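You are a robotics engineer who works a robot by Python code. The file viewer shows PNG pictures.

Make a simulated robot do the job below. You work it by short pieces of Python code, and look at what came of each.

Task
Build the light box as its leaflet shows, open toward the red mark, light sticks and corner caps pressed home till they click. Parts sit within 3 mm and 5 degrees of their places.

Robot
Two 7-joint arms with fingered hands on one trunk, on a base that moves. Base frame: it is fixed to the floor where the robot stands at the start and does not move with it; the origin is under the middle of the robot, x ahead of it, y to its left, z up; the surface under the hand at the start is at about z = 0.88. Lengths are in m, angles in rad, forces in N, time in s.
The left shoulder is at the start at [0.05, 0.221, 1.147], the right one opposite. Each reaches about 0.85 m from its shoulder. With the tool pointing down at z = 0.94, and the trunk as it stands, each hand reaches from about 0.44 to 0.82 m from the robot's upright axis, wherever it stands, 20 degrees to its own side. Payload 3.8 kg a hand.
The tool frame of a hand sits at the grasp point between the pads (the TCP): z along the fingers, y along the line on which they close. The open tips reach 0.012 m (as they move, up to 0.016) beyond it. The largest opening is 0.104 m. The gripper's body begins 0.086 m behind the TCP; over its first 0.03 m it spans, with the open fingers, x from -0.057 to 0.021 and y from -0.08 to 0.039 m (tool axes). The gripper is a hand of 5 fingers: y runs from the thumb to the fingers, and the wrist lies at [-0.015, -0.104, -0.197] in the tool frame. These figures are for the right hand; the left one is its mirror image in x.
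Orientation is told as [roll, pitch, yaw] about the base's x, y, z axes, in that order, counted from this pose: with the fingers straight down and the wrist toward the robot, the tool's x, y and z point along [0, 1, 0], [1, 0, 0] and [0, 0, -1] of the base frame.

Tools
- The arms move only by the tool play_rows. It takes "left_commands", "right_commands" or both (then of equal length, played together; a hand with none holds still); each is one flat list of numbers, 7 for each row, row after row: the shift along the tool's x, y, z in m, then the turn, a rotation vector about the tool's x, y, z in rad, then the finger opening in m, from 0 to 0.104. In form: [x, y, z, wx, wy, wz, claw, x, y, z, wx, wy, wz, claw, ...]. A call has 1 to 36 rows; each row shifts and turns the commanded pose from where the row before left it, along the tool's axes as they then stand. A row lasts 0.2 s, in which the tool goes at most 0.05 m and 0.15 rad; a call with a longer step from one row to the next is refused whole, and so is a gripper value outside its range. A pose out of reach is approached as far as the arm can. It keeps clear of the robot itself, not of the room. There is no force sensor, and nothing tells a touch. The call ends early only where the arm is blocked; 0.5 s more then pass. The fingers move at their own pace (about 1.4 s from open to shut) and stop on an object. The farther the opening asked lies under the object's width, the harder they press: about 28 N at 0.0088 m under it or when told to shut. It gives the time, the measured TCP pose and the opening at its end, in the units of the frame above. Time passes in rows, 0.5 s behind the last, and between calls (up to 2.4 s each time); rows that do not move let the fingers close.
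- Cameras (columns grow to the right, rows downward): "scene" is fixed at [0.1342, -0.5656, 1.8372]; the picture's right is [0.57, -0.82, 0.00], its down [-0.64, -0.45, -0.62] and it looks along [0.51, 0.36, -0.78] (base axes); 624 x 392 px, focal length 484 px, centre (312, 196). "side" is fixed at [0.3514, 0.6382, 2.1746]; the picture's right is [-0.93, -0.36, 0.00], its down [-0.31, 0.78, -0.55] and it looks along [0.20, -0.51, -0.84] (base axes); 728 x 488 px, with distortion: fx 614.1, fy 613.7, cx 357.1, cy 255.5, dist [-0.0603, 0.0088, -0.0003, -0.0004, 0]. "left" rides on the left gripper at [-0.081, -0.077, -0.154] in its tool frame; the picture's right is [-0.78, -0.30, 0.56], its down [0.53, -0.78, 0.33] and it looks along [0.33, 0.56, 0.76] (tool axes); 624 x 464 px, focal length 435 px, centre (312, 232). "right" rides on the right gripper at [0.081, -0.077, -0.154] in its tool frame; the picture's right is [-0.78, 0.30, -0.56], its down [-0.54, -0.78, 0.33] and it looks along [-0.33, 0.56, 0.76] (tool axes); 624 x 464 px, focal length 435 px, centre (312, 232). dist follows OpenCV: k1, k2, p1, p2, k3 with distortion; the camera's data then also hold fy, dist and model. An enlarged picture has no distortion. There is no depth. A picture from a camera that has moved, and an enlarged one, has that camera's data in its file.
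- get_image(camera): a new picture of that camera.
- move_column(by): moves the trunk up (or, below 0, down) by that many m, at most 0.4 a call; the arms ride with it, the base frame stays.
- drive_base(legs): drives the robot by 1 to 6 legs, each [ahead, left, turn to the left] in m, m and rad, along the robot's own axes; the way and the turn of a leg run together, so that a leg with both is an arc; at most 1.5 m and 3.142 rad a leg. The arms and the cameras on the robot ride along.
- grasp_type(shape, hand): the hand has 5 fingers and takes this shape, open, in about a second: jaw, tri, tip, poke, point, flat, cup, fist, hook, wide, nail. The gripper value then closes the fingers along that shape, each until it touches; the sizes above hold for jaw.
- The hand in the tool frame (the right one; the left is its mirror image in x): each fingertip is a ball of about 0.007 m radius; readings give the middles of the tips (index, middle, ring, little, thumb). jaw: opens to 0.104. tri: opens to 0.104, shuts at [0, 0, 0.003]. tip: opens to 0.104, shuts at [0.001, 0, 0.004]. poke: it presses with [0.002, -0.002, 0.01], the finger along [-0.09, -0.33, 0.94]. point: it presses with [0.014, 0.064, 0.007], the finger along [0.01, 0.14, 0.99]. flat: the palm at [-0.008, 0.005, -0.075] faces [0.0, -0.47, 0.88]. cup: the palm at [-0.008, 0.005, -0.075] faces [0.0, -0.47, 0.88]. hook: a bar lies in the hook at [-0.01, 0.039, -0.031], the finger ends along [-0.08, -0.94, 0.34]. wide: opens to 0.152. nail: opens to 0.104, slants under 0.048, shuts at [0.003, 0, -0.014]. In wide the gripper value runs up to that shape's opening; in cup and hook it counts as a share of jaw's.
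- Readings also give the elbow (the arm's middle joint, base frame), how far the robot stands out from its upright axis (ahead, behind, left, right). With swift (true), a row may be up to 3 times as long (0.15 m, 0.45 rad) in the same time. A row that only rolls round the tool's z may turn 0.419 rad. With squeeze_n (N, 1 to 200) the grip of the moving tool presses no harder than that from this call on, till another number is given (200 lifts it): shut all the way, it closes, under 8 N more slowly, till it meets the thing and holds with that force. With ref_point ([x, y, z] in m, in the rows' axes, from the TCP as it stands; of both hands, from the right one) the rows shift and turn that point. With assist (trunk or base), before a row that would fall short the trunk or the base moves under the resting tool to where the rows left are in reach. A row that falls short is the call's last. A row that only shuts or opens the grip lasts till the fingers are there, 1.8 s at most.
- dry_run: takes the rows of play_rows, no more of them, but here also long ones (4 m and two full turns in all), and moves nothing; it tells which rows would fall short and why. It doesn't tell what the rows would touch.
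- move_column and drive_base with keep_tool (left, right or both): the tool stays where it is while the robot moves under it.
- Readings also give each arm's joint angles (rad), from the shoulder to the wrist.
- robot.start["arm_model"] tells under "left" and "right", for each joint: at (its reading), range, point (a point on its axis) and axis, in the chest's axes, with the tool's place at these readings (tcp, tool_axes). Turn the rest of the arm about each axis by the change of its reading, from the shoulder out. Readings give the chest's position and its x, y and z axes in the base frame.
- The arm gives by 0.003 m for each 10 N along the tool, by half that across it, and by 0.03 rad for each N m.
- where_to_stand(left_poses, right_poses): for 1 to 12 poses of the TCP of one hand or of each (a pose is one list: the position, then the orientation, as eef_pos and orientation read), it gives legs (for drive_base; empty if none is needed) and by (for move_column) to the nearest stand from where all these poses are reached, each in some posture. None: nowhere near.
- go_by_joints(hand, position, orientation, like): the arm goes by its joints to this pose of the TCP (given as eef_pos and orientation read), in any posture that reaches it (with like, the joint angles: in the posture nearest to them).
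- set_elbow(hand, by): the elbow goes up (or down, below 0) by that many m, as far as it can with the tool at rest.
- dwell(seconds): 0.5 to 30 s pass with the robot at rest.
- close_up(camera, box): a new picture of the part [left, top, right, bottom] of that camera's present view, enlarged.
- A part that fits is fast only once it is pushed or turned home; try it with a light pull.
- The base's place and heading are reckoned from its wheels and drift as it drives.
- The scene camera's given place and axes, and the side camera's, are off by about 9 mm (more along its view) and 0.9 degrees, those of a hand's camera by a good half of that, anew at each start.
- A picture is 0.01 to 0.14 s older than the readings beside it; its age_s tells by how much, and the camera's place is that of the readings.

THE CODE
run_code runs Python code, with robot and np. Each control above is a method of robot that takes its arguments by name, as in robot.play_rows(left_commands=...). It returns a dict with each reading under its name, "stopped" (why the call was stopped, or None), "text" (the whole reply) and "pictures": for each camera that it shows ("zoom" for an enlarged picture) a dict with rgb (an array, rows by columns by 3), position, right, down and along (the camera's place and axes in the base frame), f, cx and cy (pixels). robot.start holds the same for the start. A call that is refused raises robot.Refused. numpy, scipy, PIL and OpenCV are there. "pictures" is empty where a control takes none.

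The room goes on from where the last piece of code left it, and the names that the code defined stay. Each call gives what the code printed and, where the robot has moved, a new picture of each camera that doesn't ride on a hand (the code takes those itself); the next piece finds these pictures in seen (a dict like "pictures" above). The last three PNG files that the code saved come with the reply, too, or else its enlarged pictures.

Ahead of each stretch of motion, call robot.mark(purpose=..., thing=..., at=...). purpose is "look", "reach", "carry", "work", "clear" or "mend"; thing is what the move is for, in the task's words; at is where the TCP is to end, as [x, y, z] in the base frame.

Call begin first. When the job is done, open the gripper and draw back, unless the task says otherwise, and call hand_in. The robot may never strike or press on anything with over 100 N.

Request:
begin()

```text
The code runs in /workdir/runs/start0.
time_s: 0.0
left_eef_pos: [0.5405, 0.0857, 1.1546]
left_orientation: [0.0, 0.0, -0.002]
left_grip_width: 0.1039
left_shape: jaw
left_fingertips: [[-0.0055, 0.0583, 0.0026], [0.0119, 0.0591, 0.0043], [0.0281, 0.0602, -0.0005], [0.0432, 0.0569, -0.0185], [0.0005, -0.0592, 0.0021]]
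left_joint angles: [1.538, 0.375, -0.721, 1.709, 0.803, -2.011, 0.815]
left_elbow: [0.3293, 0.3096, 1.1198]
right_eef_pos: [0.4456, -0.3046, 1.1288]
right_orientation: [0.001, 0.0, 0.0]
right_grip_width: 0.1039
right_shape: jaw
right_fingertips: [[0.0062, 0.0585, 0.0024], [-0.0113, 0.0591, 0.0041], [-0.0283, 0.0591, 0.0], [-0.043, 0.0565, -0.0188], [-0.0002, -0.0585, 0.0014]]
right_joint angles: [0.215, 1.906, 0.368, 2.121, 1.7, -1.232, 0.682]
right_elbow: [0.0709, -0.4922, 1.2529]
trunk travel left (down, up): [-0.225, 0.231]
robot x, y, heading: [0.0003, -0.0002, 0.004]
stands out: [0.617, 0.316, 0.385, 0.57]
chest position: [0.0111, 0.0006, 1.1519]
chest axes: [[0.99, 0.0, -0.1411], [0.0, 1.0, 0.0001], [0.1411, -0.0001, 0.99]]
at 0 s; pictures: scene, side
```

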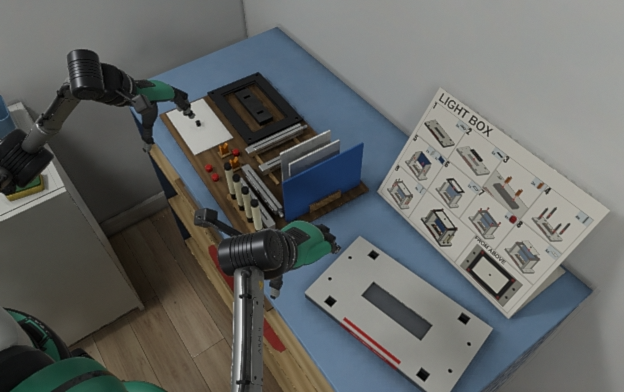

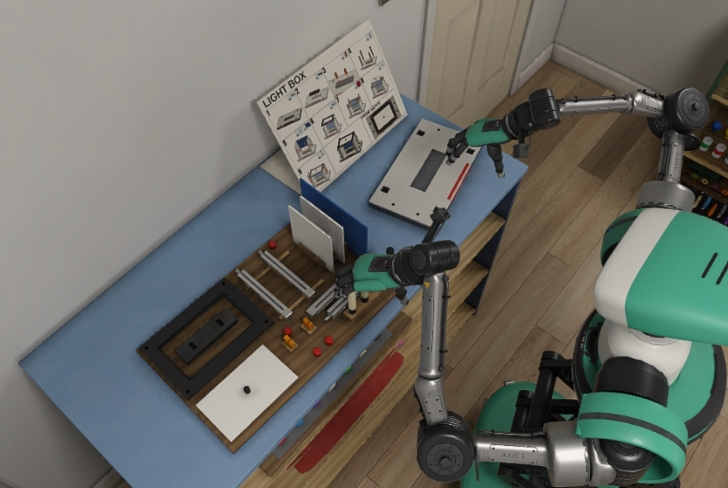

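```python
from PIL import Image
import json
print(robot.start.keys())
print({k:v for k,v in robot.start.items() if k not in ('pictures','text')})
r=robot.close_up(camera='scene',box=[370,80,620,320])
print(r['text'])
for k,v in r['pictures'].items():
    print(k,{a:(b if a!='rgb' else b.shape) for a,b in v.items()})
for k,v in robot.start['pictures'].items():
    print(k,{a:(b if a!='rgb' else b.shape) for a,b in v.items()})
```

```text
dict_keys(['stopped', 'text', 'time_s', 'left_eef_pos', 'left_orientation', 'left_grip_width', 'left_shape', 'left_fingertips', 'left_joint angles', 'left_elbow', 'right_eef_pos', 'right_orientation', 'right_grip_width', 'right_shape', 'right_fingertips', 'right_joint angles', 'right_elbow', 'trunk travel left (down, up)', 'robot x, y, heading', 'stands out', 'chest position', 'chest axes', 'pictures', 'arm_model'])
{'stopped': None, 'time_s': 0.0, 'left_eef_pos': [0.5405, 0.0857, 1.1546], 'left_orientation': [0.0, 0.0, -0.002], 'left_grip_width': 0.1039, 'left_shape': 'jaw', 'left_fingertips': [[-0.0055, 0.0583, 0.0026], [0.0119, 0.0591, 0.0043], [0.0281, 0.0602, -0.0005], [0.0432, 0.0569, -0.0185], [0.0005, -0.0592, 0.0021]], 'left_joint angles': [1.538, 0.375, -0.721, 1.709, 0.803, -2.011, 0.815], 'left_elbow': [0.3293, 0.3096, 1.1198], 'right_eef_pos': [0.4456, -0.3046, 1.1288], 'right_orientation': [0.001, 0.0, 0.0], 'right_grip_width': 0.1039, 'right_shape': 'jaw', 'right_fingertips': [[0.0062, 0.0585, 0.0024], [-0.0113, 0.0591, 0.0041], [-0.0283, 0.0591, 0.0], [-0.043, 0.0565, -0.0188], [-0.0002, -0.0585, 0.0014]], 'right_joint angles': [0.215, 1.906, 0.368, 2.121, 1.7, -1.232, 0.682], 'right_elbow': [0.0709, -0.4922, 1.2529], 'trunk travel left (down, up)': [-0.225, 0.231], 'robot x, y, heading': [0.0003, -0.0002, 0.004], 'stands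 out': [0.617, 0.316, 0.385, 0.57], 'chest position': [0.0111, 0.0006, 1.1519], 'chest axes': [[0.99, 0.0, -0.1411], [0.0, 1.0, 0.0001], [0.1411, -0.0001, 0.99]], 'arm_model': {'left': {'at': [1.53711, 0.37507, -0.72152, 1.70868, 0.80372, -2.0101, 0.81577], 'range': [[-1.15192, 2.96706], [-0.40143, 2.56563], [-2.56563, 2.56563], [0.03491, 2.51327], [-2.86234, 2.86234], [-2.00713, 2.00713], [-3.00197, 3.00197]], 'point': [[0.0397, 0.1522, 0.0002], [0.0397, 0.2212, 0.0002], [0.1212, 0.2533, -0.0025], [0.3192, 0.31, 0.0131], [0.3618, 0.2491, 0.0928], [0.3923, 0.1021, 0.2577], [0.4312, 0.1021, 0.2189]], 'axis': [[0.0, -1.0, 0.0001], [0.0334, 0.0001, 0.9994], [-0.9299, -0.3664, 0.0311], [0.2528, -0.6986, -0.6693], [-0.1365, 0.6591, -0.7396], [-0.514, -0.6853, -0.5158], [-0.7084, 0.0001, 0.7058]], 'slides': [False, False, False, False, False, False, False], 'tcp': [0.5235, 0.087, 0.0772], 'tool_axes': [[0.0, 1.0, -0.0001], [0.99, 0.0, 0.141], [0.141, -0.0001, -0.99]]}, 'right': {'at': [0.2145, 1.90642, 0.36774, 2.12127, 1.69925, -1.23203, 0.6819], 'range': [[-1.15192, 2.96706], [-0.40143, 2.56563], [-2.56563, 2.56563], [0.03491, 2.51327], [-2.86234, 2.86234], [-2.00713, 2.00713], [-3.00197, 3.00197]], 'point': [[0.0397, -0.152, 0.0002], [0.0397, -0.221, 0.0002], [0.0335, -0.3037, 0.0284], [0.044, -0.4932, 0.1099], [0.1342, -0.4528, 0.156], [0.3019, -0.3201, 0.2193], [0.3409, -0.3201, 0.1805]], 'axis': [[0.0, -1.0, 0.0001], [-0.977, 0.0, -0.2132], [-0.0702, -0.9442, 0.3218], [-0.539, 0.3073, 0.7842], [0.7521, 0.5949, 0.2838], [0.4453, -0.776, 0.4467], [0.7083, 0.0, -0.7059]], 'slides': [False, False, False, False, False, False, False], 'tcp': [0.4331, -0.3051, 0.0387], 'tool_axes': [[-0.0004, 1.0, -0.0003], [0.99, 0.0004, 0.1408], [0.1408, -0.0003, -0.99]]}}}
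1.63 times; it has an f, cx and cy of its own
zoom {'position': array([ 0.1342, -0.5656,  1.8372]), 'right': array([ 0.5741, -0.8188,  0.    ]), 'down': array([-0.6408, -0.4493, -0.6225]), 'along': array([ 0.5097,  0.3574, -0.7826]), 'f': 790.2, 'cx': 114.4, 'cy': 189.5, 'age_s': 0.112, 'rgb': (392, 624, 3)}
scene {'position': array([ 0.1342, -0.5656,  1.8372]), 'right': array([ 0.5741, -0.8188,  0.    ]), 'down': array([-0.6408, -0.4493, -0.6225]), 'along': array([ 0.5097,  0.3574, -0.7826]), 'f': 483.8, 'cx': 312.0, 'cy': 196.0, 'age_s': 0.112, 'rgb': (392, 624, 3)}
right {'position': array([ 0.3683, -0.2239,  1.2836]), 'right': array([ 0.2966, -0.775 ,  0.558 ]), 'down': array([-0.7763, -0.536 , -0.3319]), 'along': array([ 0.5564, -0.3347, -0.7606]), 'f': 435.1, 'cx': 312.0, 'cy': 232.0, 'age_s': 0.1, 'rgb': (464, 624, 3)}
left {'position': array([0.4626, 0.0046, 1.31  ]), 'right': array([-0.2957, -0.7754, -0.5579]), 'down': array([-0.7778,  0.5345, -0.3306]), 'along': array([ 0.5546,  0.3362, -0.7612]), 'f': 435.1, 'cx': 312.0, 'cy': 232.0, 'age_s': 0.104, 'rgb': (464, 624, 3)}
side {'position': array([0.3514, 0.6382, 2.1746]), 'right': array([-0.9311, -0.3647,  0.    ]), 'down': array([-0.3056,  0.7803, -0.5457]), 'along': array([ 0.199 , -0.5081, -0.838 ]), 'f': 614.1, 'cx': 357.1, 'cy': 255.5, 'fy': 613.7, 'dist': array([-0.0603,  0.0088, -0.0003, -0.0004,  0.    ]), 'model': 'radial', 'age_s': 0.105, 'rgb': (488, 728, 3)}
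at 0 s; pictures: 002_zoom.png
```

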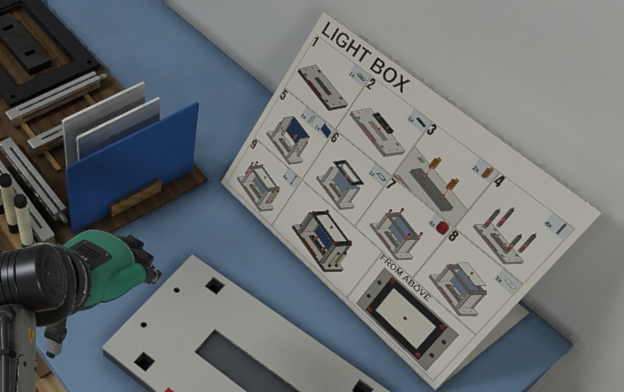

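```python
import cv2, os
def zoom(cam,box):
    r=robot.close_up(camera=cam,box=[int(b) for b in box])
    return r['pictures']['zoom']
def save(name,rgb):
    Image.fromarray(np.asarray(rgb).astype(np.uint8)).save(name)
def proj(c,P):
    P=np.atleast_2d(np.asarray(P,float))-c['position']
    z=P@c['along']; x=P@c['right']/z; y=P@c['down']/z
    if 'dist' in c and c['dist'] is not None:
        k1,k2,p1,p2,k3=c['dist']; r2=x*x+y*y
        g=1+k1*r2+k2*r2*r2+k3*r2**3
        x,y=x*g+2*p1*x*y+p2*(r2+2*x*x), y*g+p1*(r2+2*y*y)+2*p2*x*y
    return np.stack([c['cx']+c['f']*x,c['cy']+c.get('fy',c['f'])*y],-1)
def ray(c,uv):
    x=(uv[0]-c['cx'])/c['f']; y=(uv[1]-c['cy'])/c.get('fy',c['f'])
    if 'dist' in c and c['dist'] is not None:
        k1,k2,p1,p2,k3=c['dist']; x0,y0=x,y
        for i in range(10):
            r2=x*x+y*y; g=1+k1*r2+k2*r2*r2+k3*r2**3
            x=(x0-2*p1*x*y-p2*(r2+2*x*x))/g; y=(y0-p1*(r2+2*y*y)-2*p2*x*y)/g
    d=c['along']+x*c['right']+y*c['down']
    return d/np.linalg.norm(d)
def onz(c,uv,z):
    d=ray(c,uv); return c['position']+d*(z-c['position'][2])/d[2]
def tri(obs):
    A=np.zeros((3,3)); b=np.zeros(3)
    for c,uv in obs:
        d=ray(c,uv); M=np.eye(3)-np.outer(d,d); A+=M; b+=M@c['position']
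    P=np.linalg.solve(A,b)
    return P,[np.linalg.norm((np.eye(3)-np.outer(ray(c,uv),ray(c,uv)))@(P-c['position'])) for c,uv in obs]
S0=robot.start['pictures']
def mosaic(cam,box,k=6):
    # pinhole mosaic with k x magnification
    c=S0[cam]; H,W=c['rgb'].shape[:2]
    w=W//k; h=H//k
    l,t,r_,b=box
    f=c['f']*k; cx=(c['cx']-l)*k; cy=(c['cy']-t)*k
    out=np.zeros(((b-t)*k,(r_-l)*k,3),np.float32); wt=np.zeros(out.shape[:2],np.float32)
    xs=list(range(l,max(l+1,r_-w+1),w-8))+[max(l,r_-w)]; ys=list(range(t,max(t+1,b-h+1),h-8))+[max(t,b-h)]
    U,V=np.meshgrid(np.arange(out.shape[1]),np.arange(out.shape[0]))
    for x in sorted(set(xs)):
        for y in sorted(set(ys)):
            z=zoom(cam,[x,y,x+w,y+h])
            mu=((U-cx)/f*z['f']+z['cx']).astype(np.float32); mv=((V-cy)/f*z['f']+z['cy']).astype(np.float32)
            hh,ww=z['rgb'].shape[:2]
            m=np.clip(np.minimum(np.minimum(mu,ww-1-mu),np.minimum(mv,hh-1-mv)),0,30)
            im=cv2.remap(z['rgb'],mu,mv,cv2.INTER_CUBIC).astype(np.float32)
            out+=im*m[...,None]; wt+=m
    out/=np.maximum(wt,1e-6)[...,None]
    d={a:z[a] for a in ('position','right','down','along')}
    d.update(f=f,cx=cx,cy=cy,rgb=np.clip(out,0,255).astype(np.uint8))
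    return d
ML=mosaic('scene',[372,80,616,324])
save('leaf.png',ML['rgb'])
print(ML['rgb'].shape)
```

```text
(1464, 1464, 3)
at 0 s; pictures: leaf.png
```

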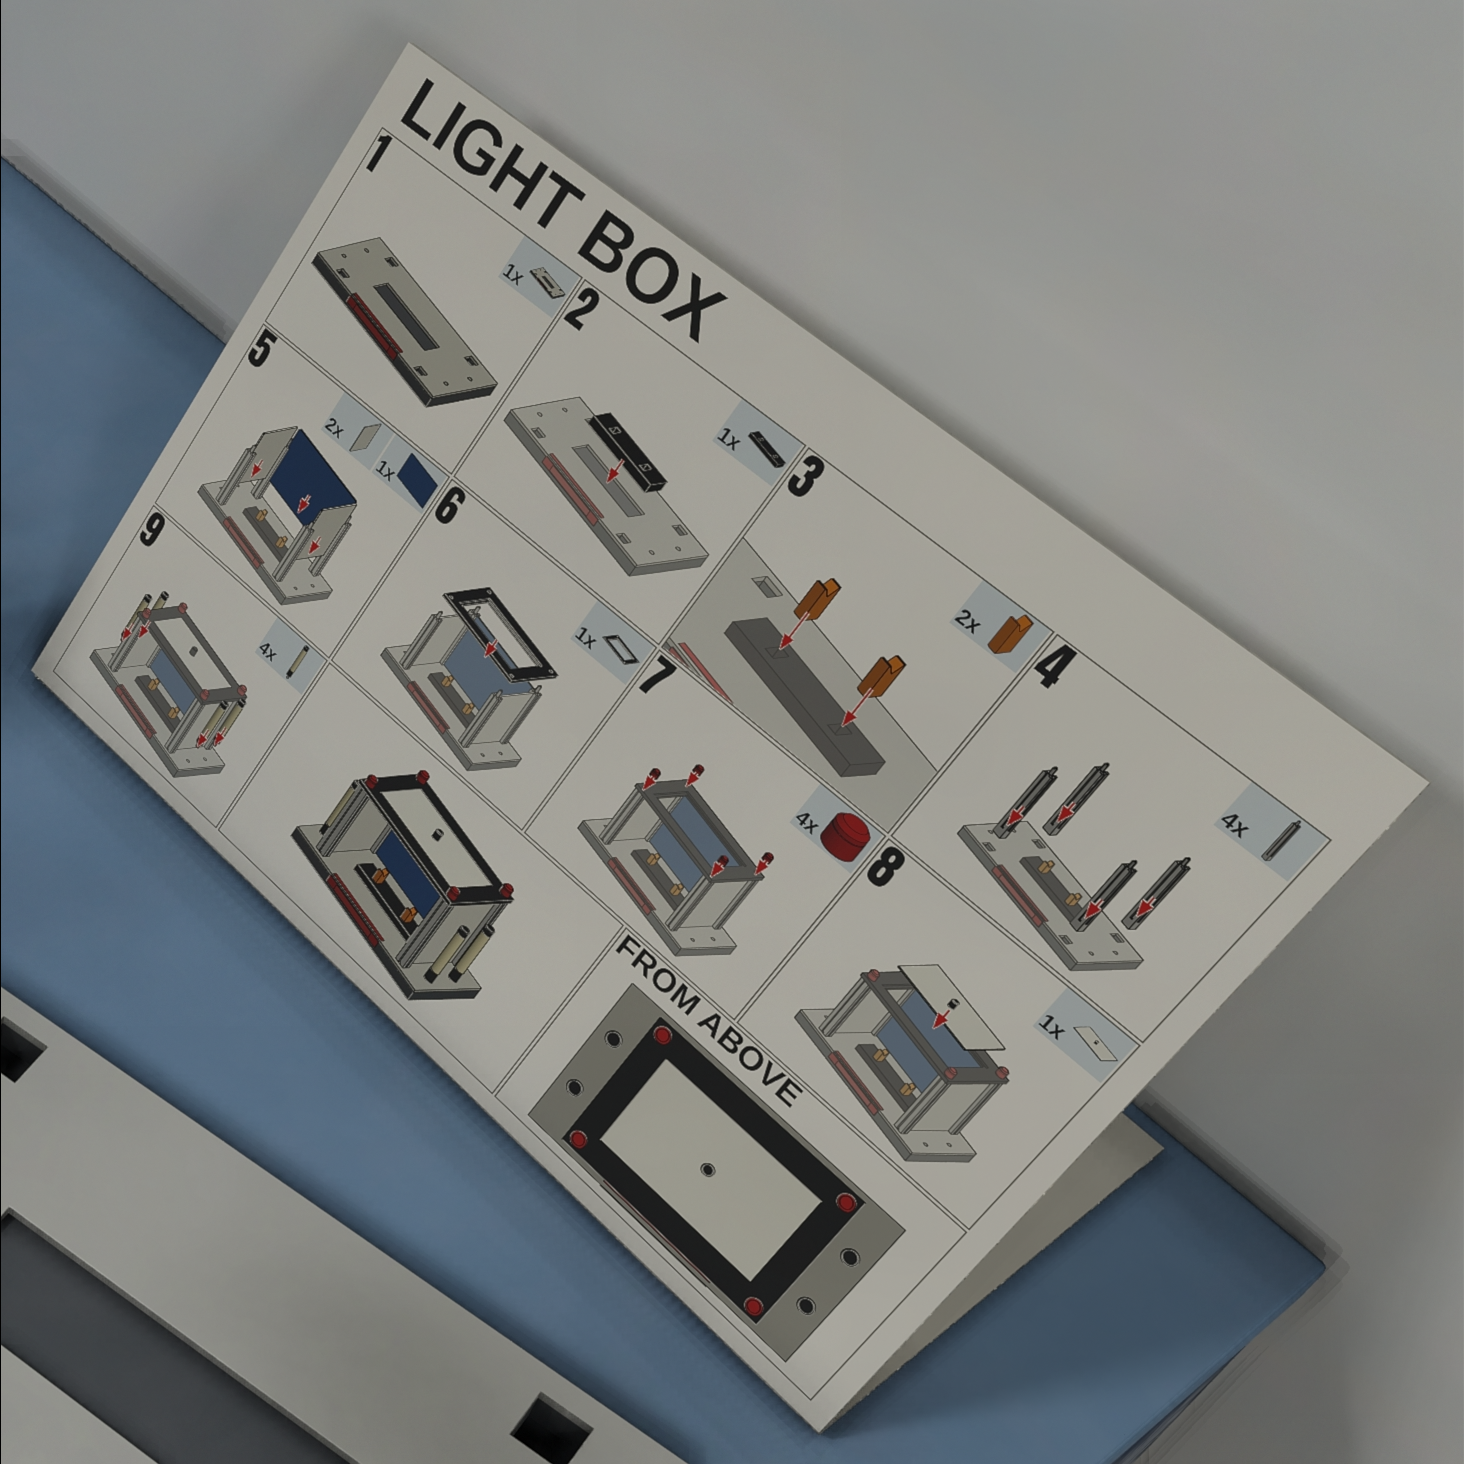

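```python
src=np.float32([[408,43],[1428,782],[820,1432],[32,668]]); dst=np.float32([[0,0],[2400,0],[2400,1800],[0,1800]])
Hh=cv2.getPerspectiveTransform(src,dst)
LR=cv2.warpPerspective(ML['rgb'],Hh,(2400,1800),flags=cv2.INTER_CUBIC)
LR=np.clip(LR.astype(float)*1.4,0,255)
save('leafr.png',LR)
MT=mosaic('scene',[150,60,380,260]); save('tray_scene.png',np.clip(MT['rgb']*1.3,0,255))
MS=mosaic('side',[125,170,395,460]); save('tray_side.png',np.clip(MS['rgb']*1.3,0,255))
```

```text
at 0 s; pictures: tray_scene.png, tray_side.png
```

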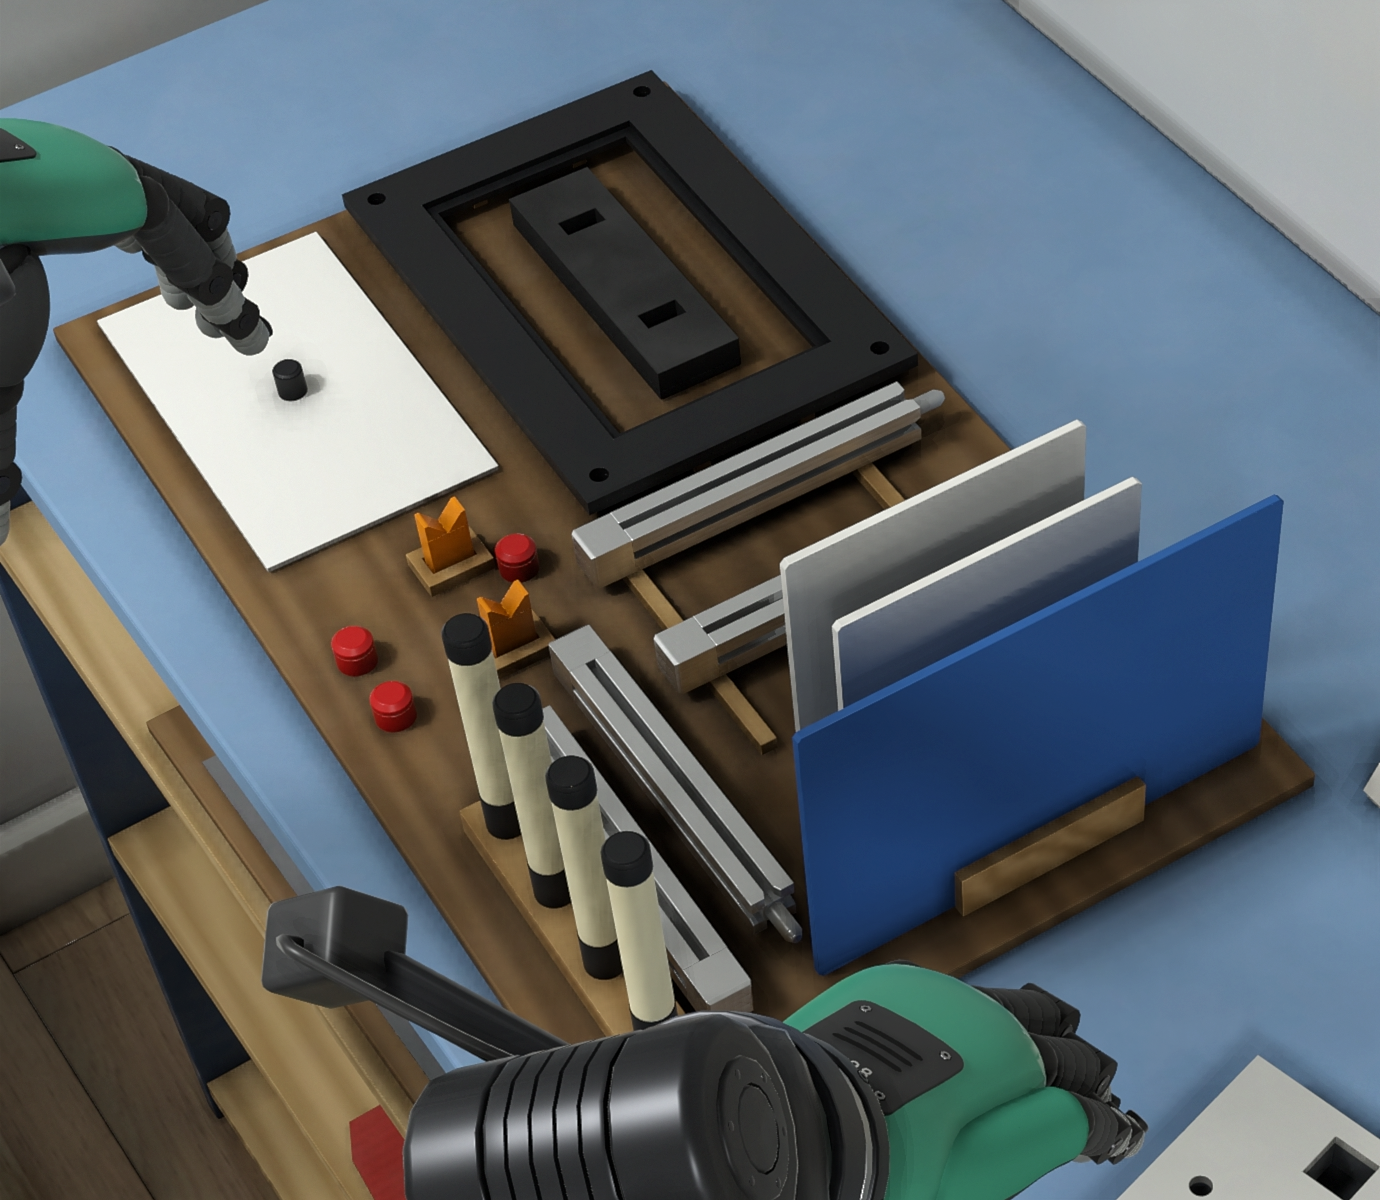

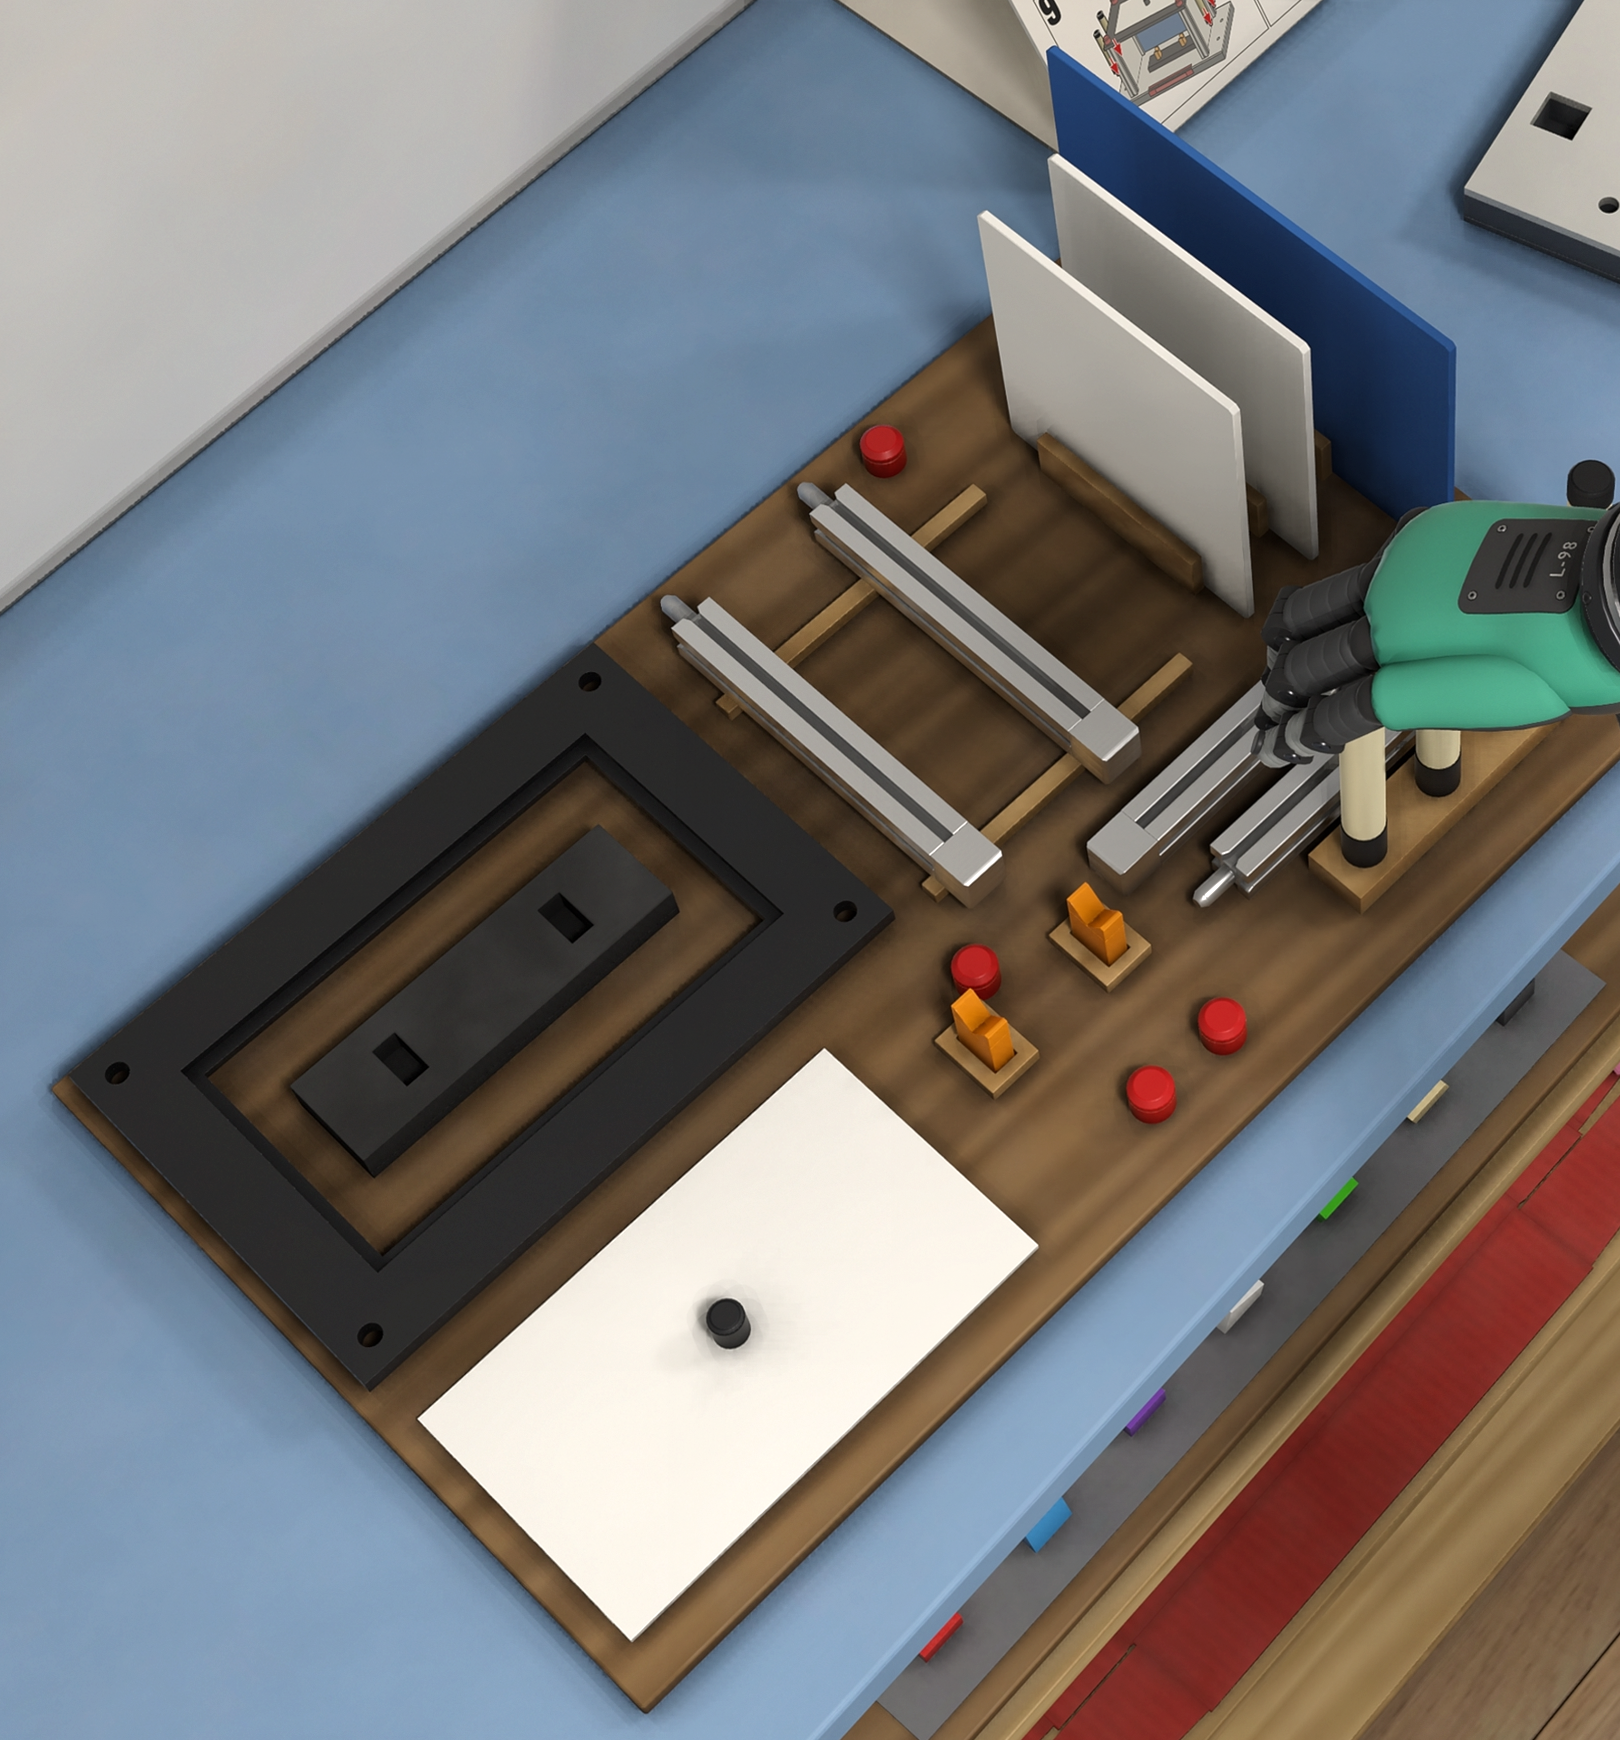

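View /workdir/runs/start0/leafr.png

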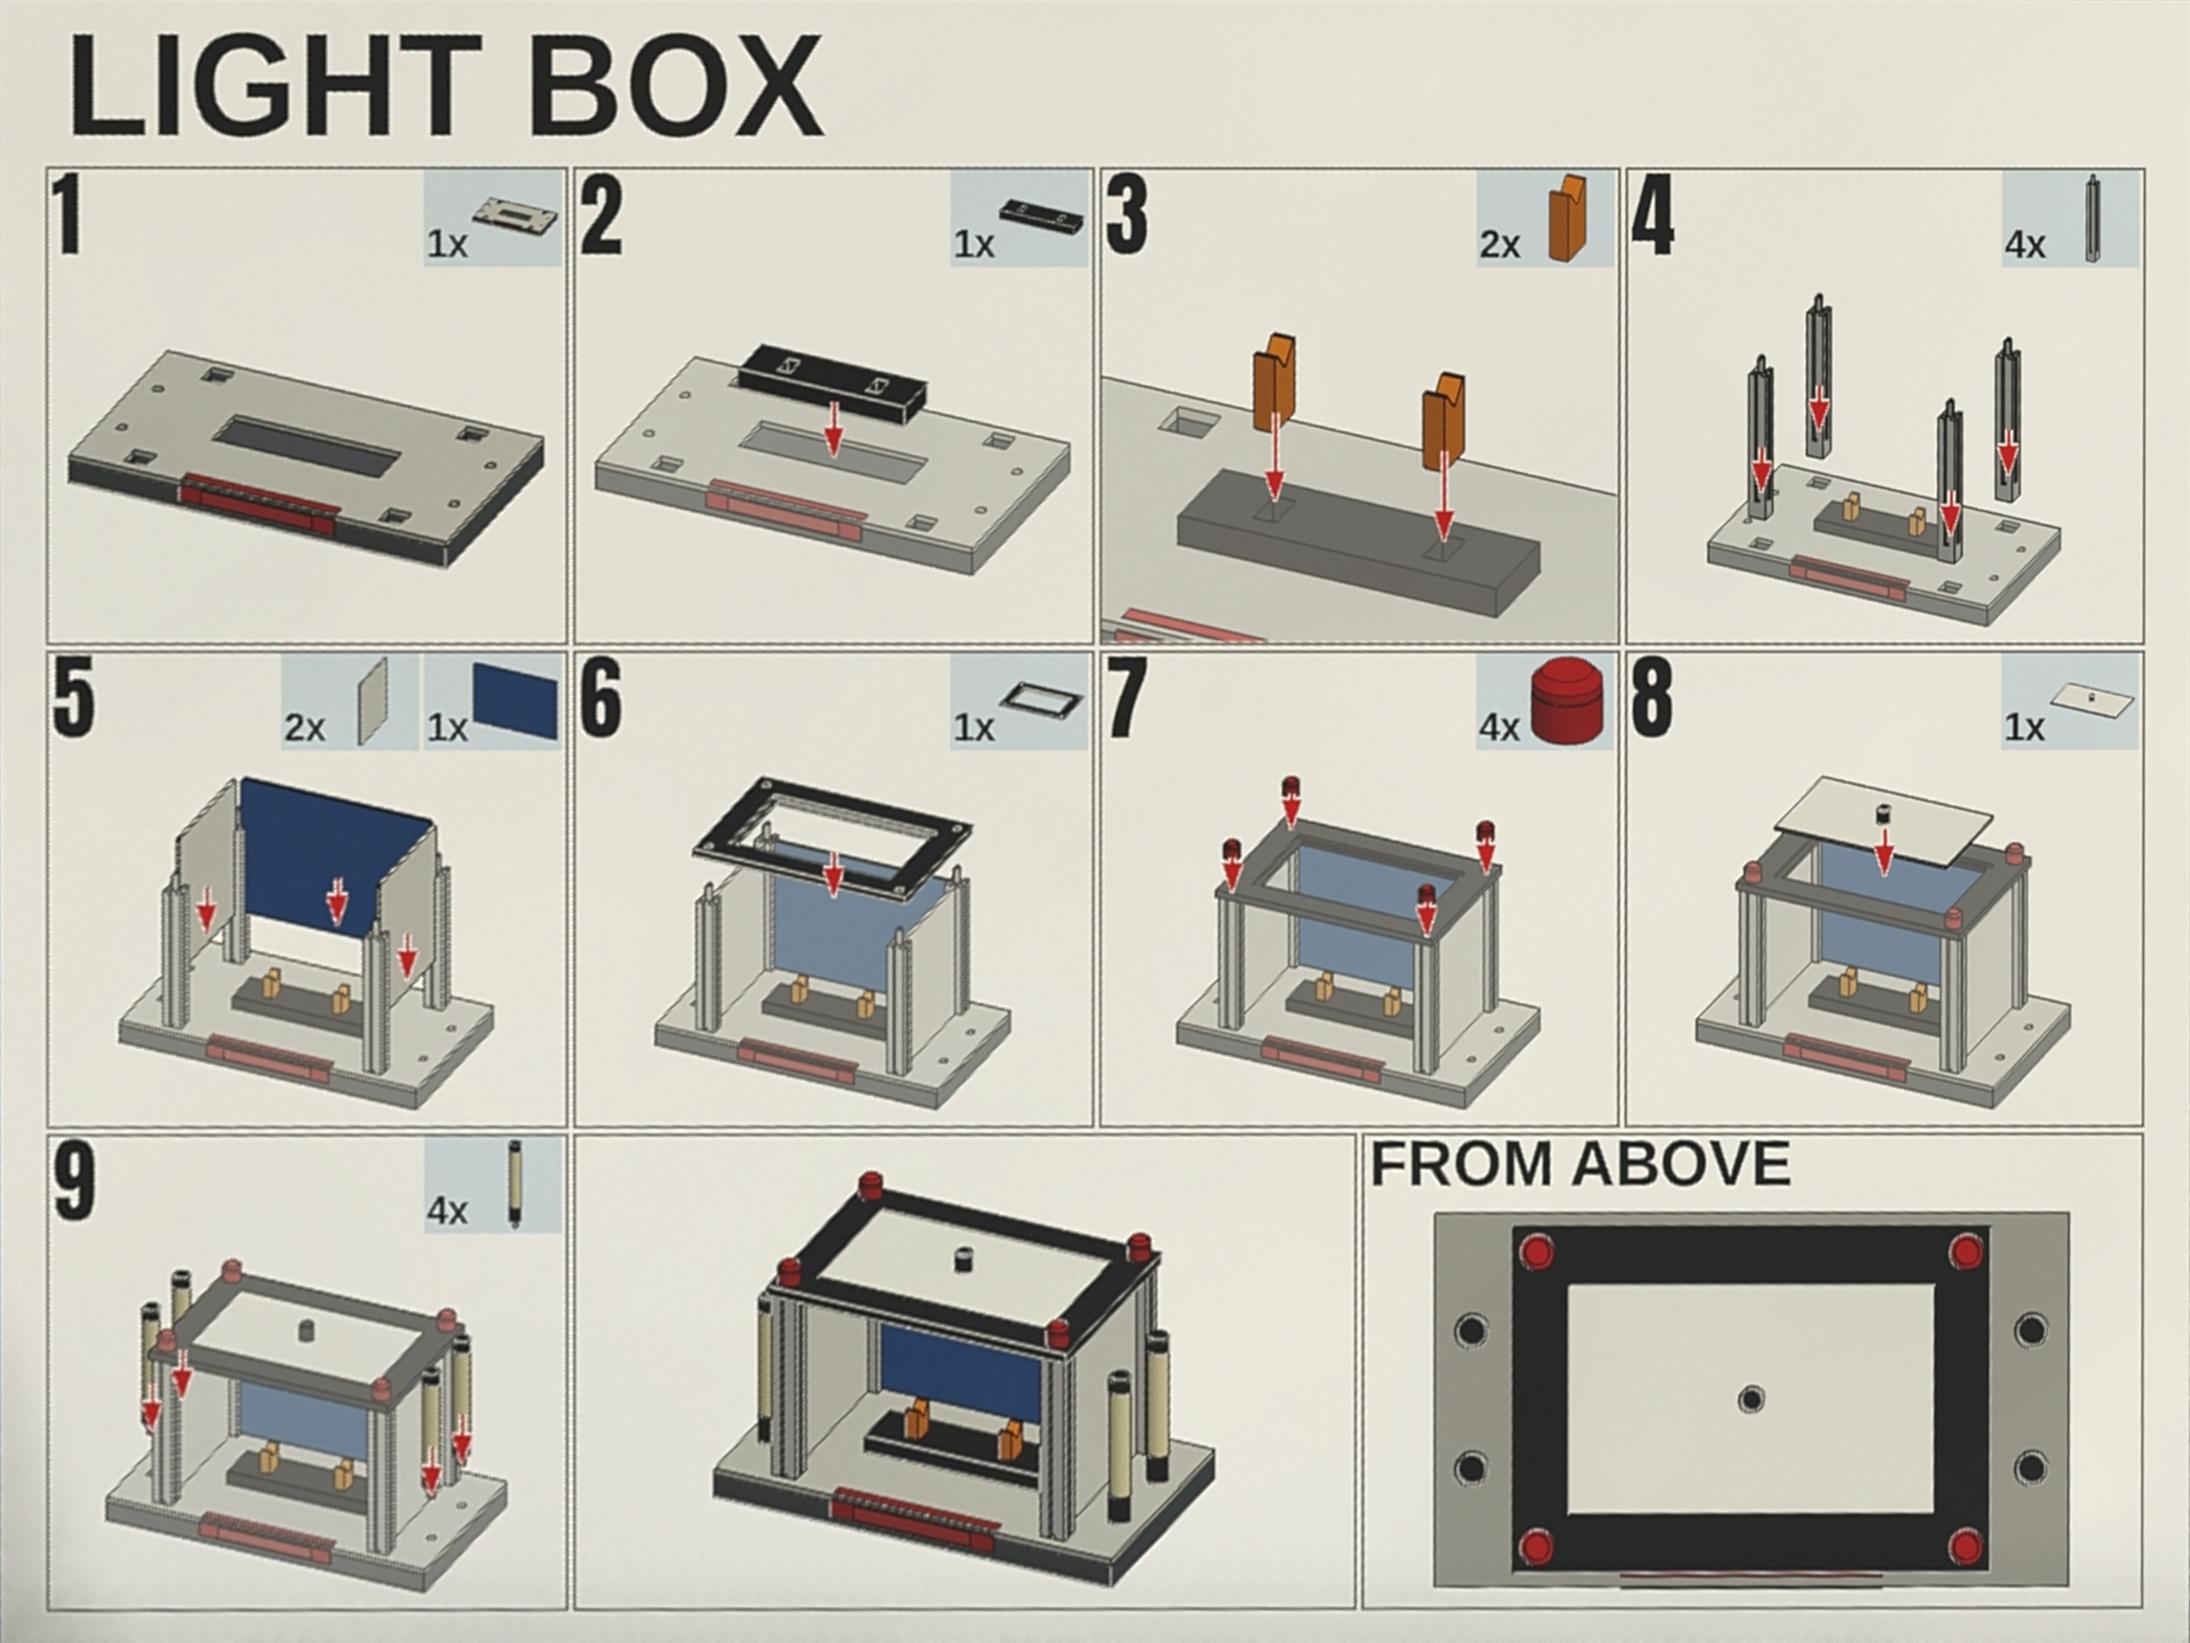

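```python
MB=mosaic('scene',[295,225,505,392]); save('base_scene.png',np.clip(MB['rgb']*1.3,0,255))
MB2=mosaic('side',[355,105,500,245]); save('base_side.png',np.clip(MB2['rgb']*1.3,0,255))
save('hands.png',np.hstack([S0['left']['rgb'],S0['right']['rgb']]))
```

```text
at 0 s; pictures: base_scene.png, base_side.png, hands.png
```

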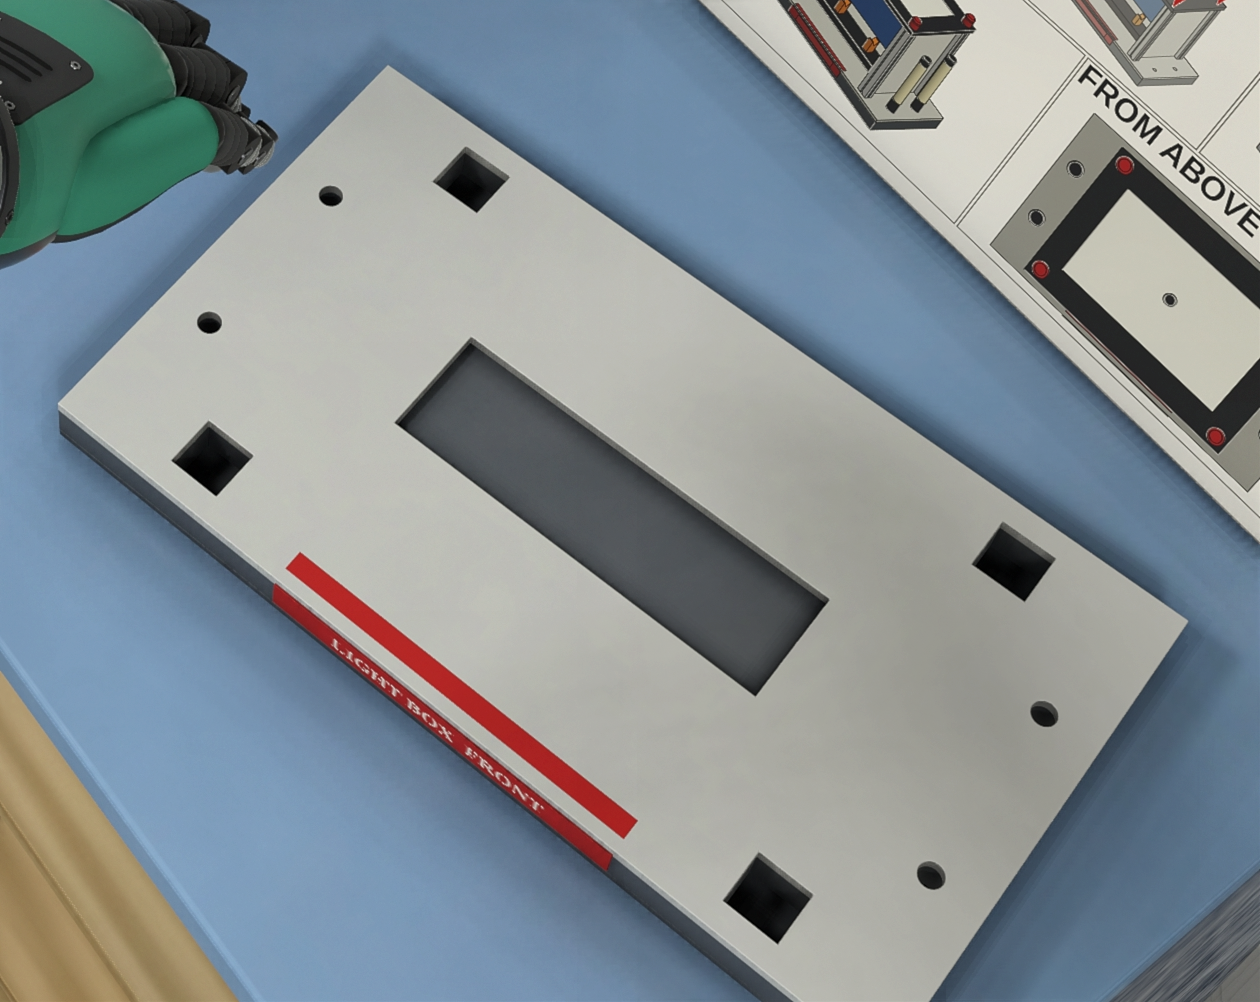

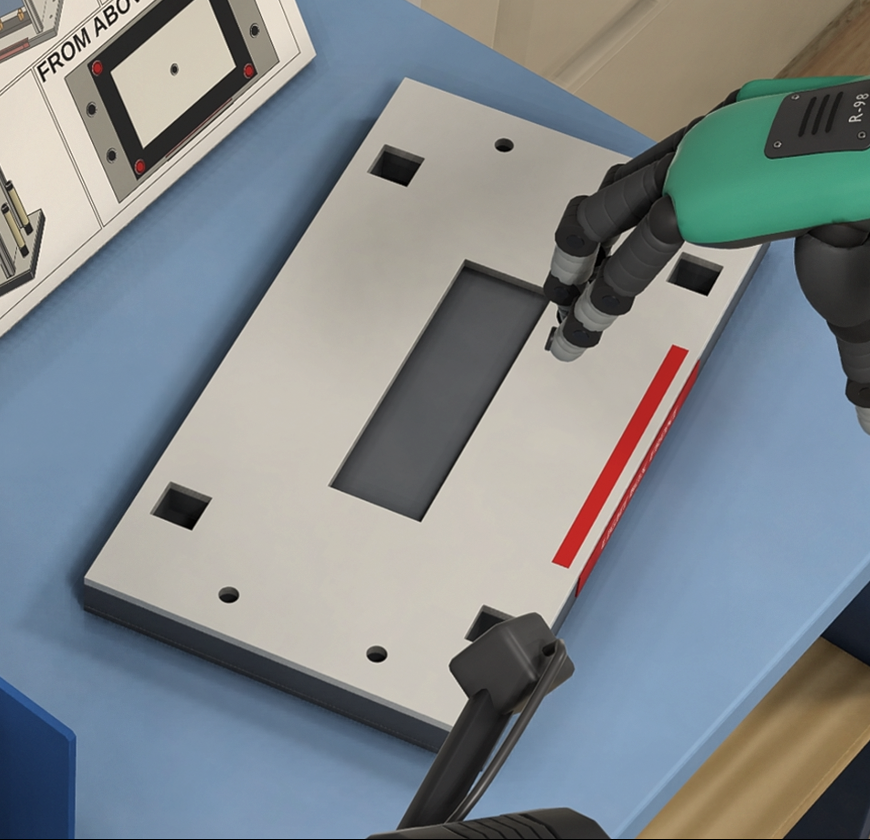

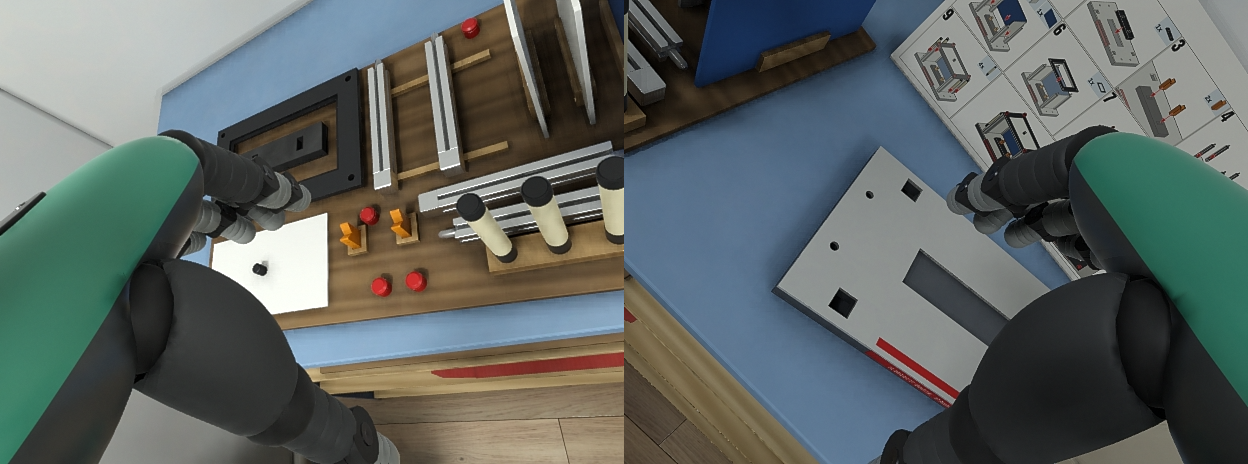

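```python
HL0=mosaic('left',[200,0,624,330],k=4); save('hl0.png',np.clip(HL0['rgb']*1.2,0,255))
HR0=mosaic('right',[0,0,440,420],k=3); save('hr0.png',np.clip(HR0['rgb']*1.5,0,255))
```

```text
at 0 s; pictures: hl0.png, hr0.png
```

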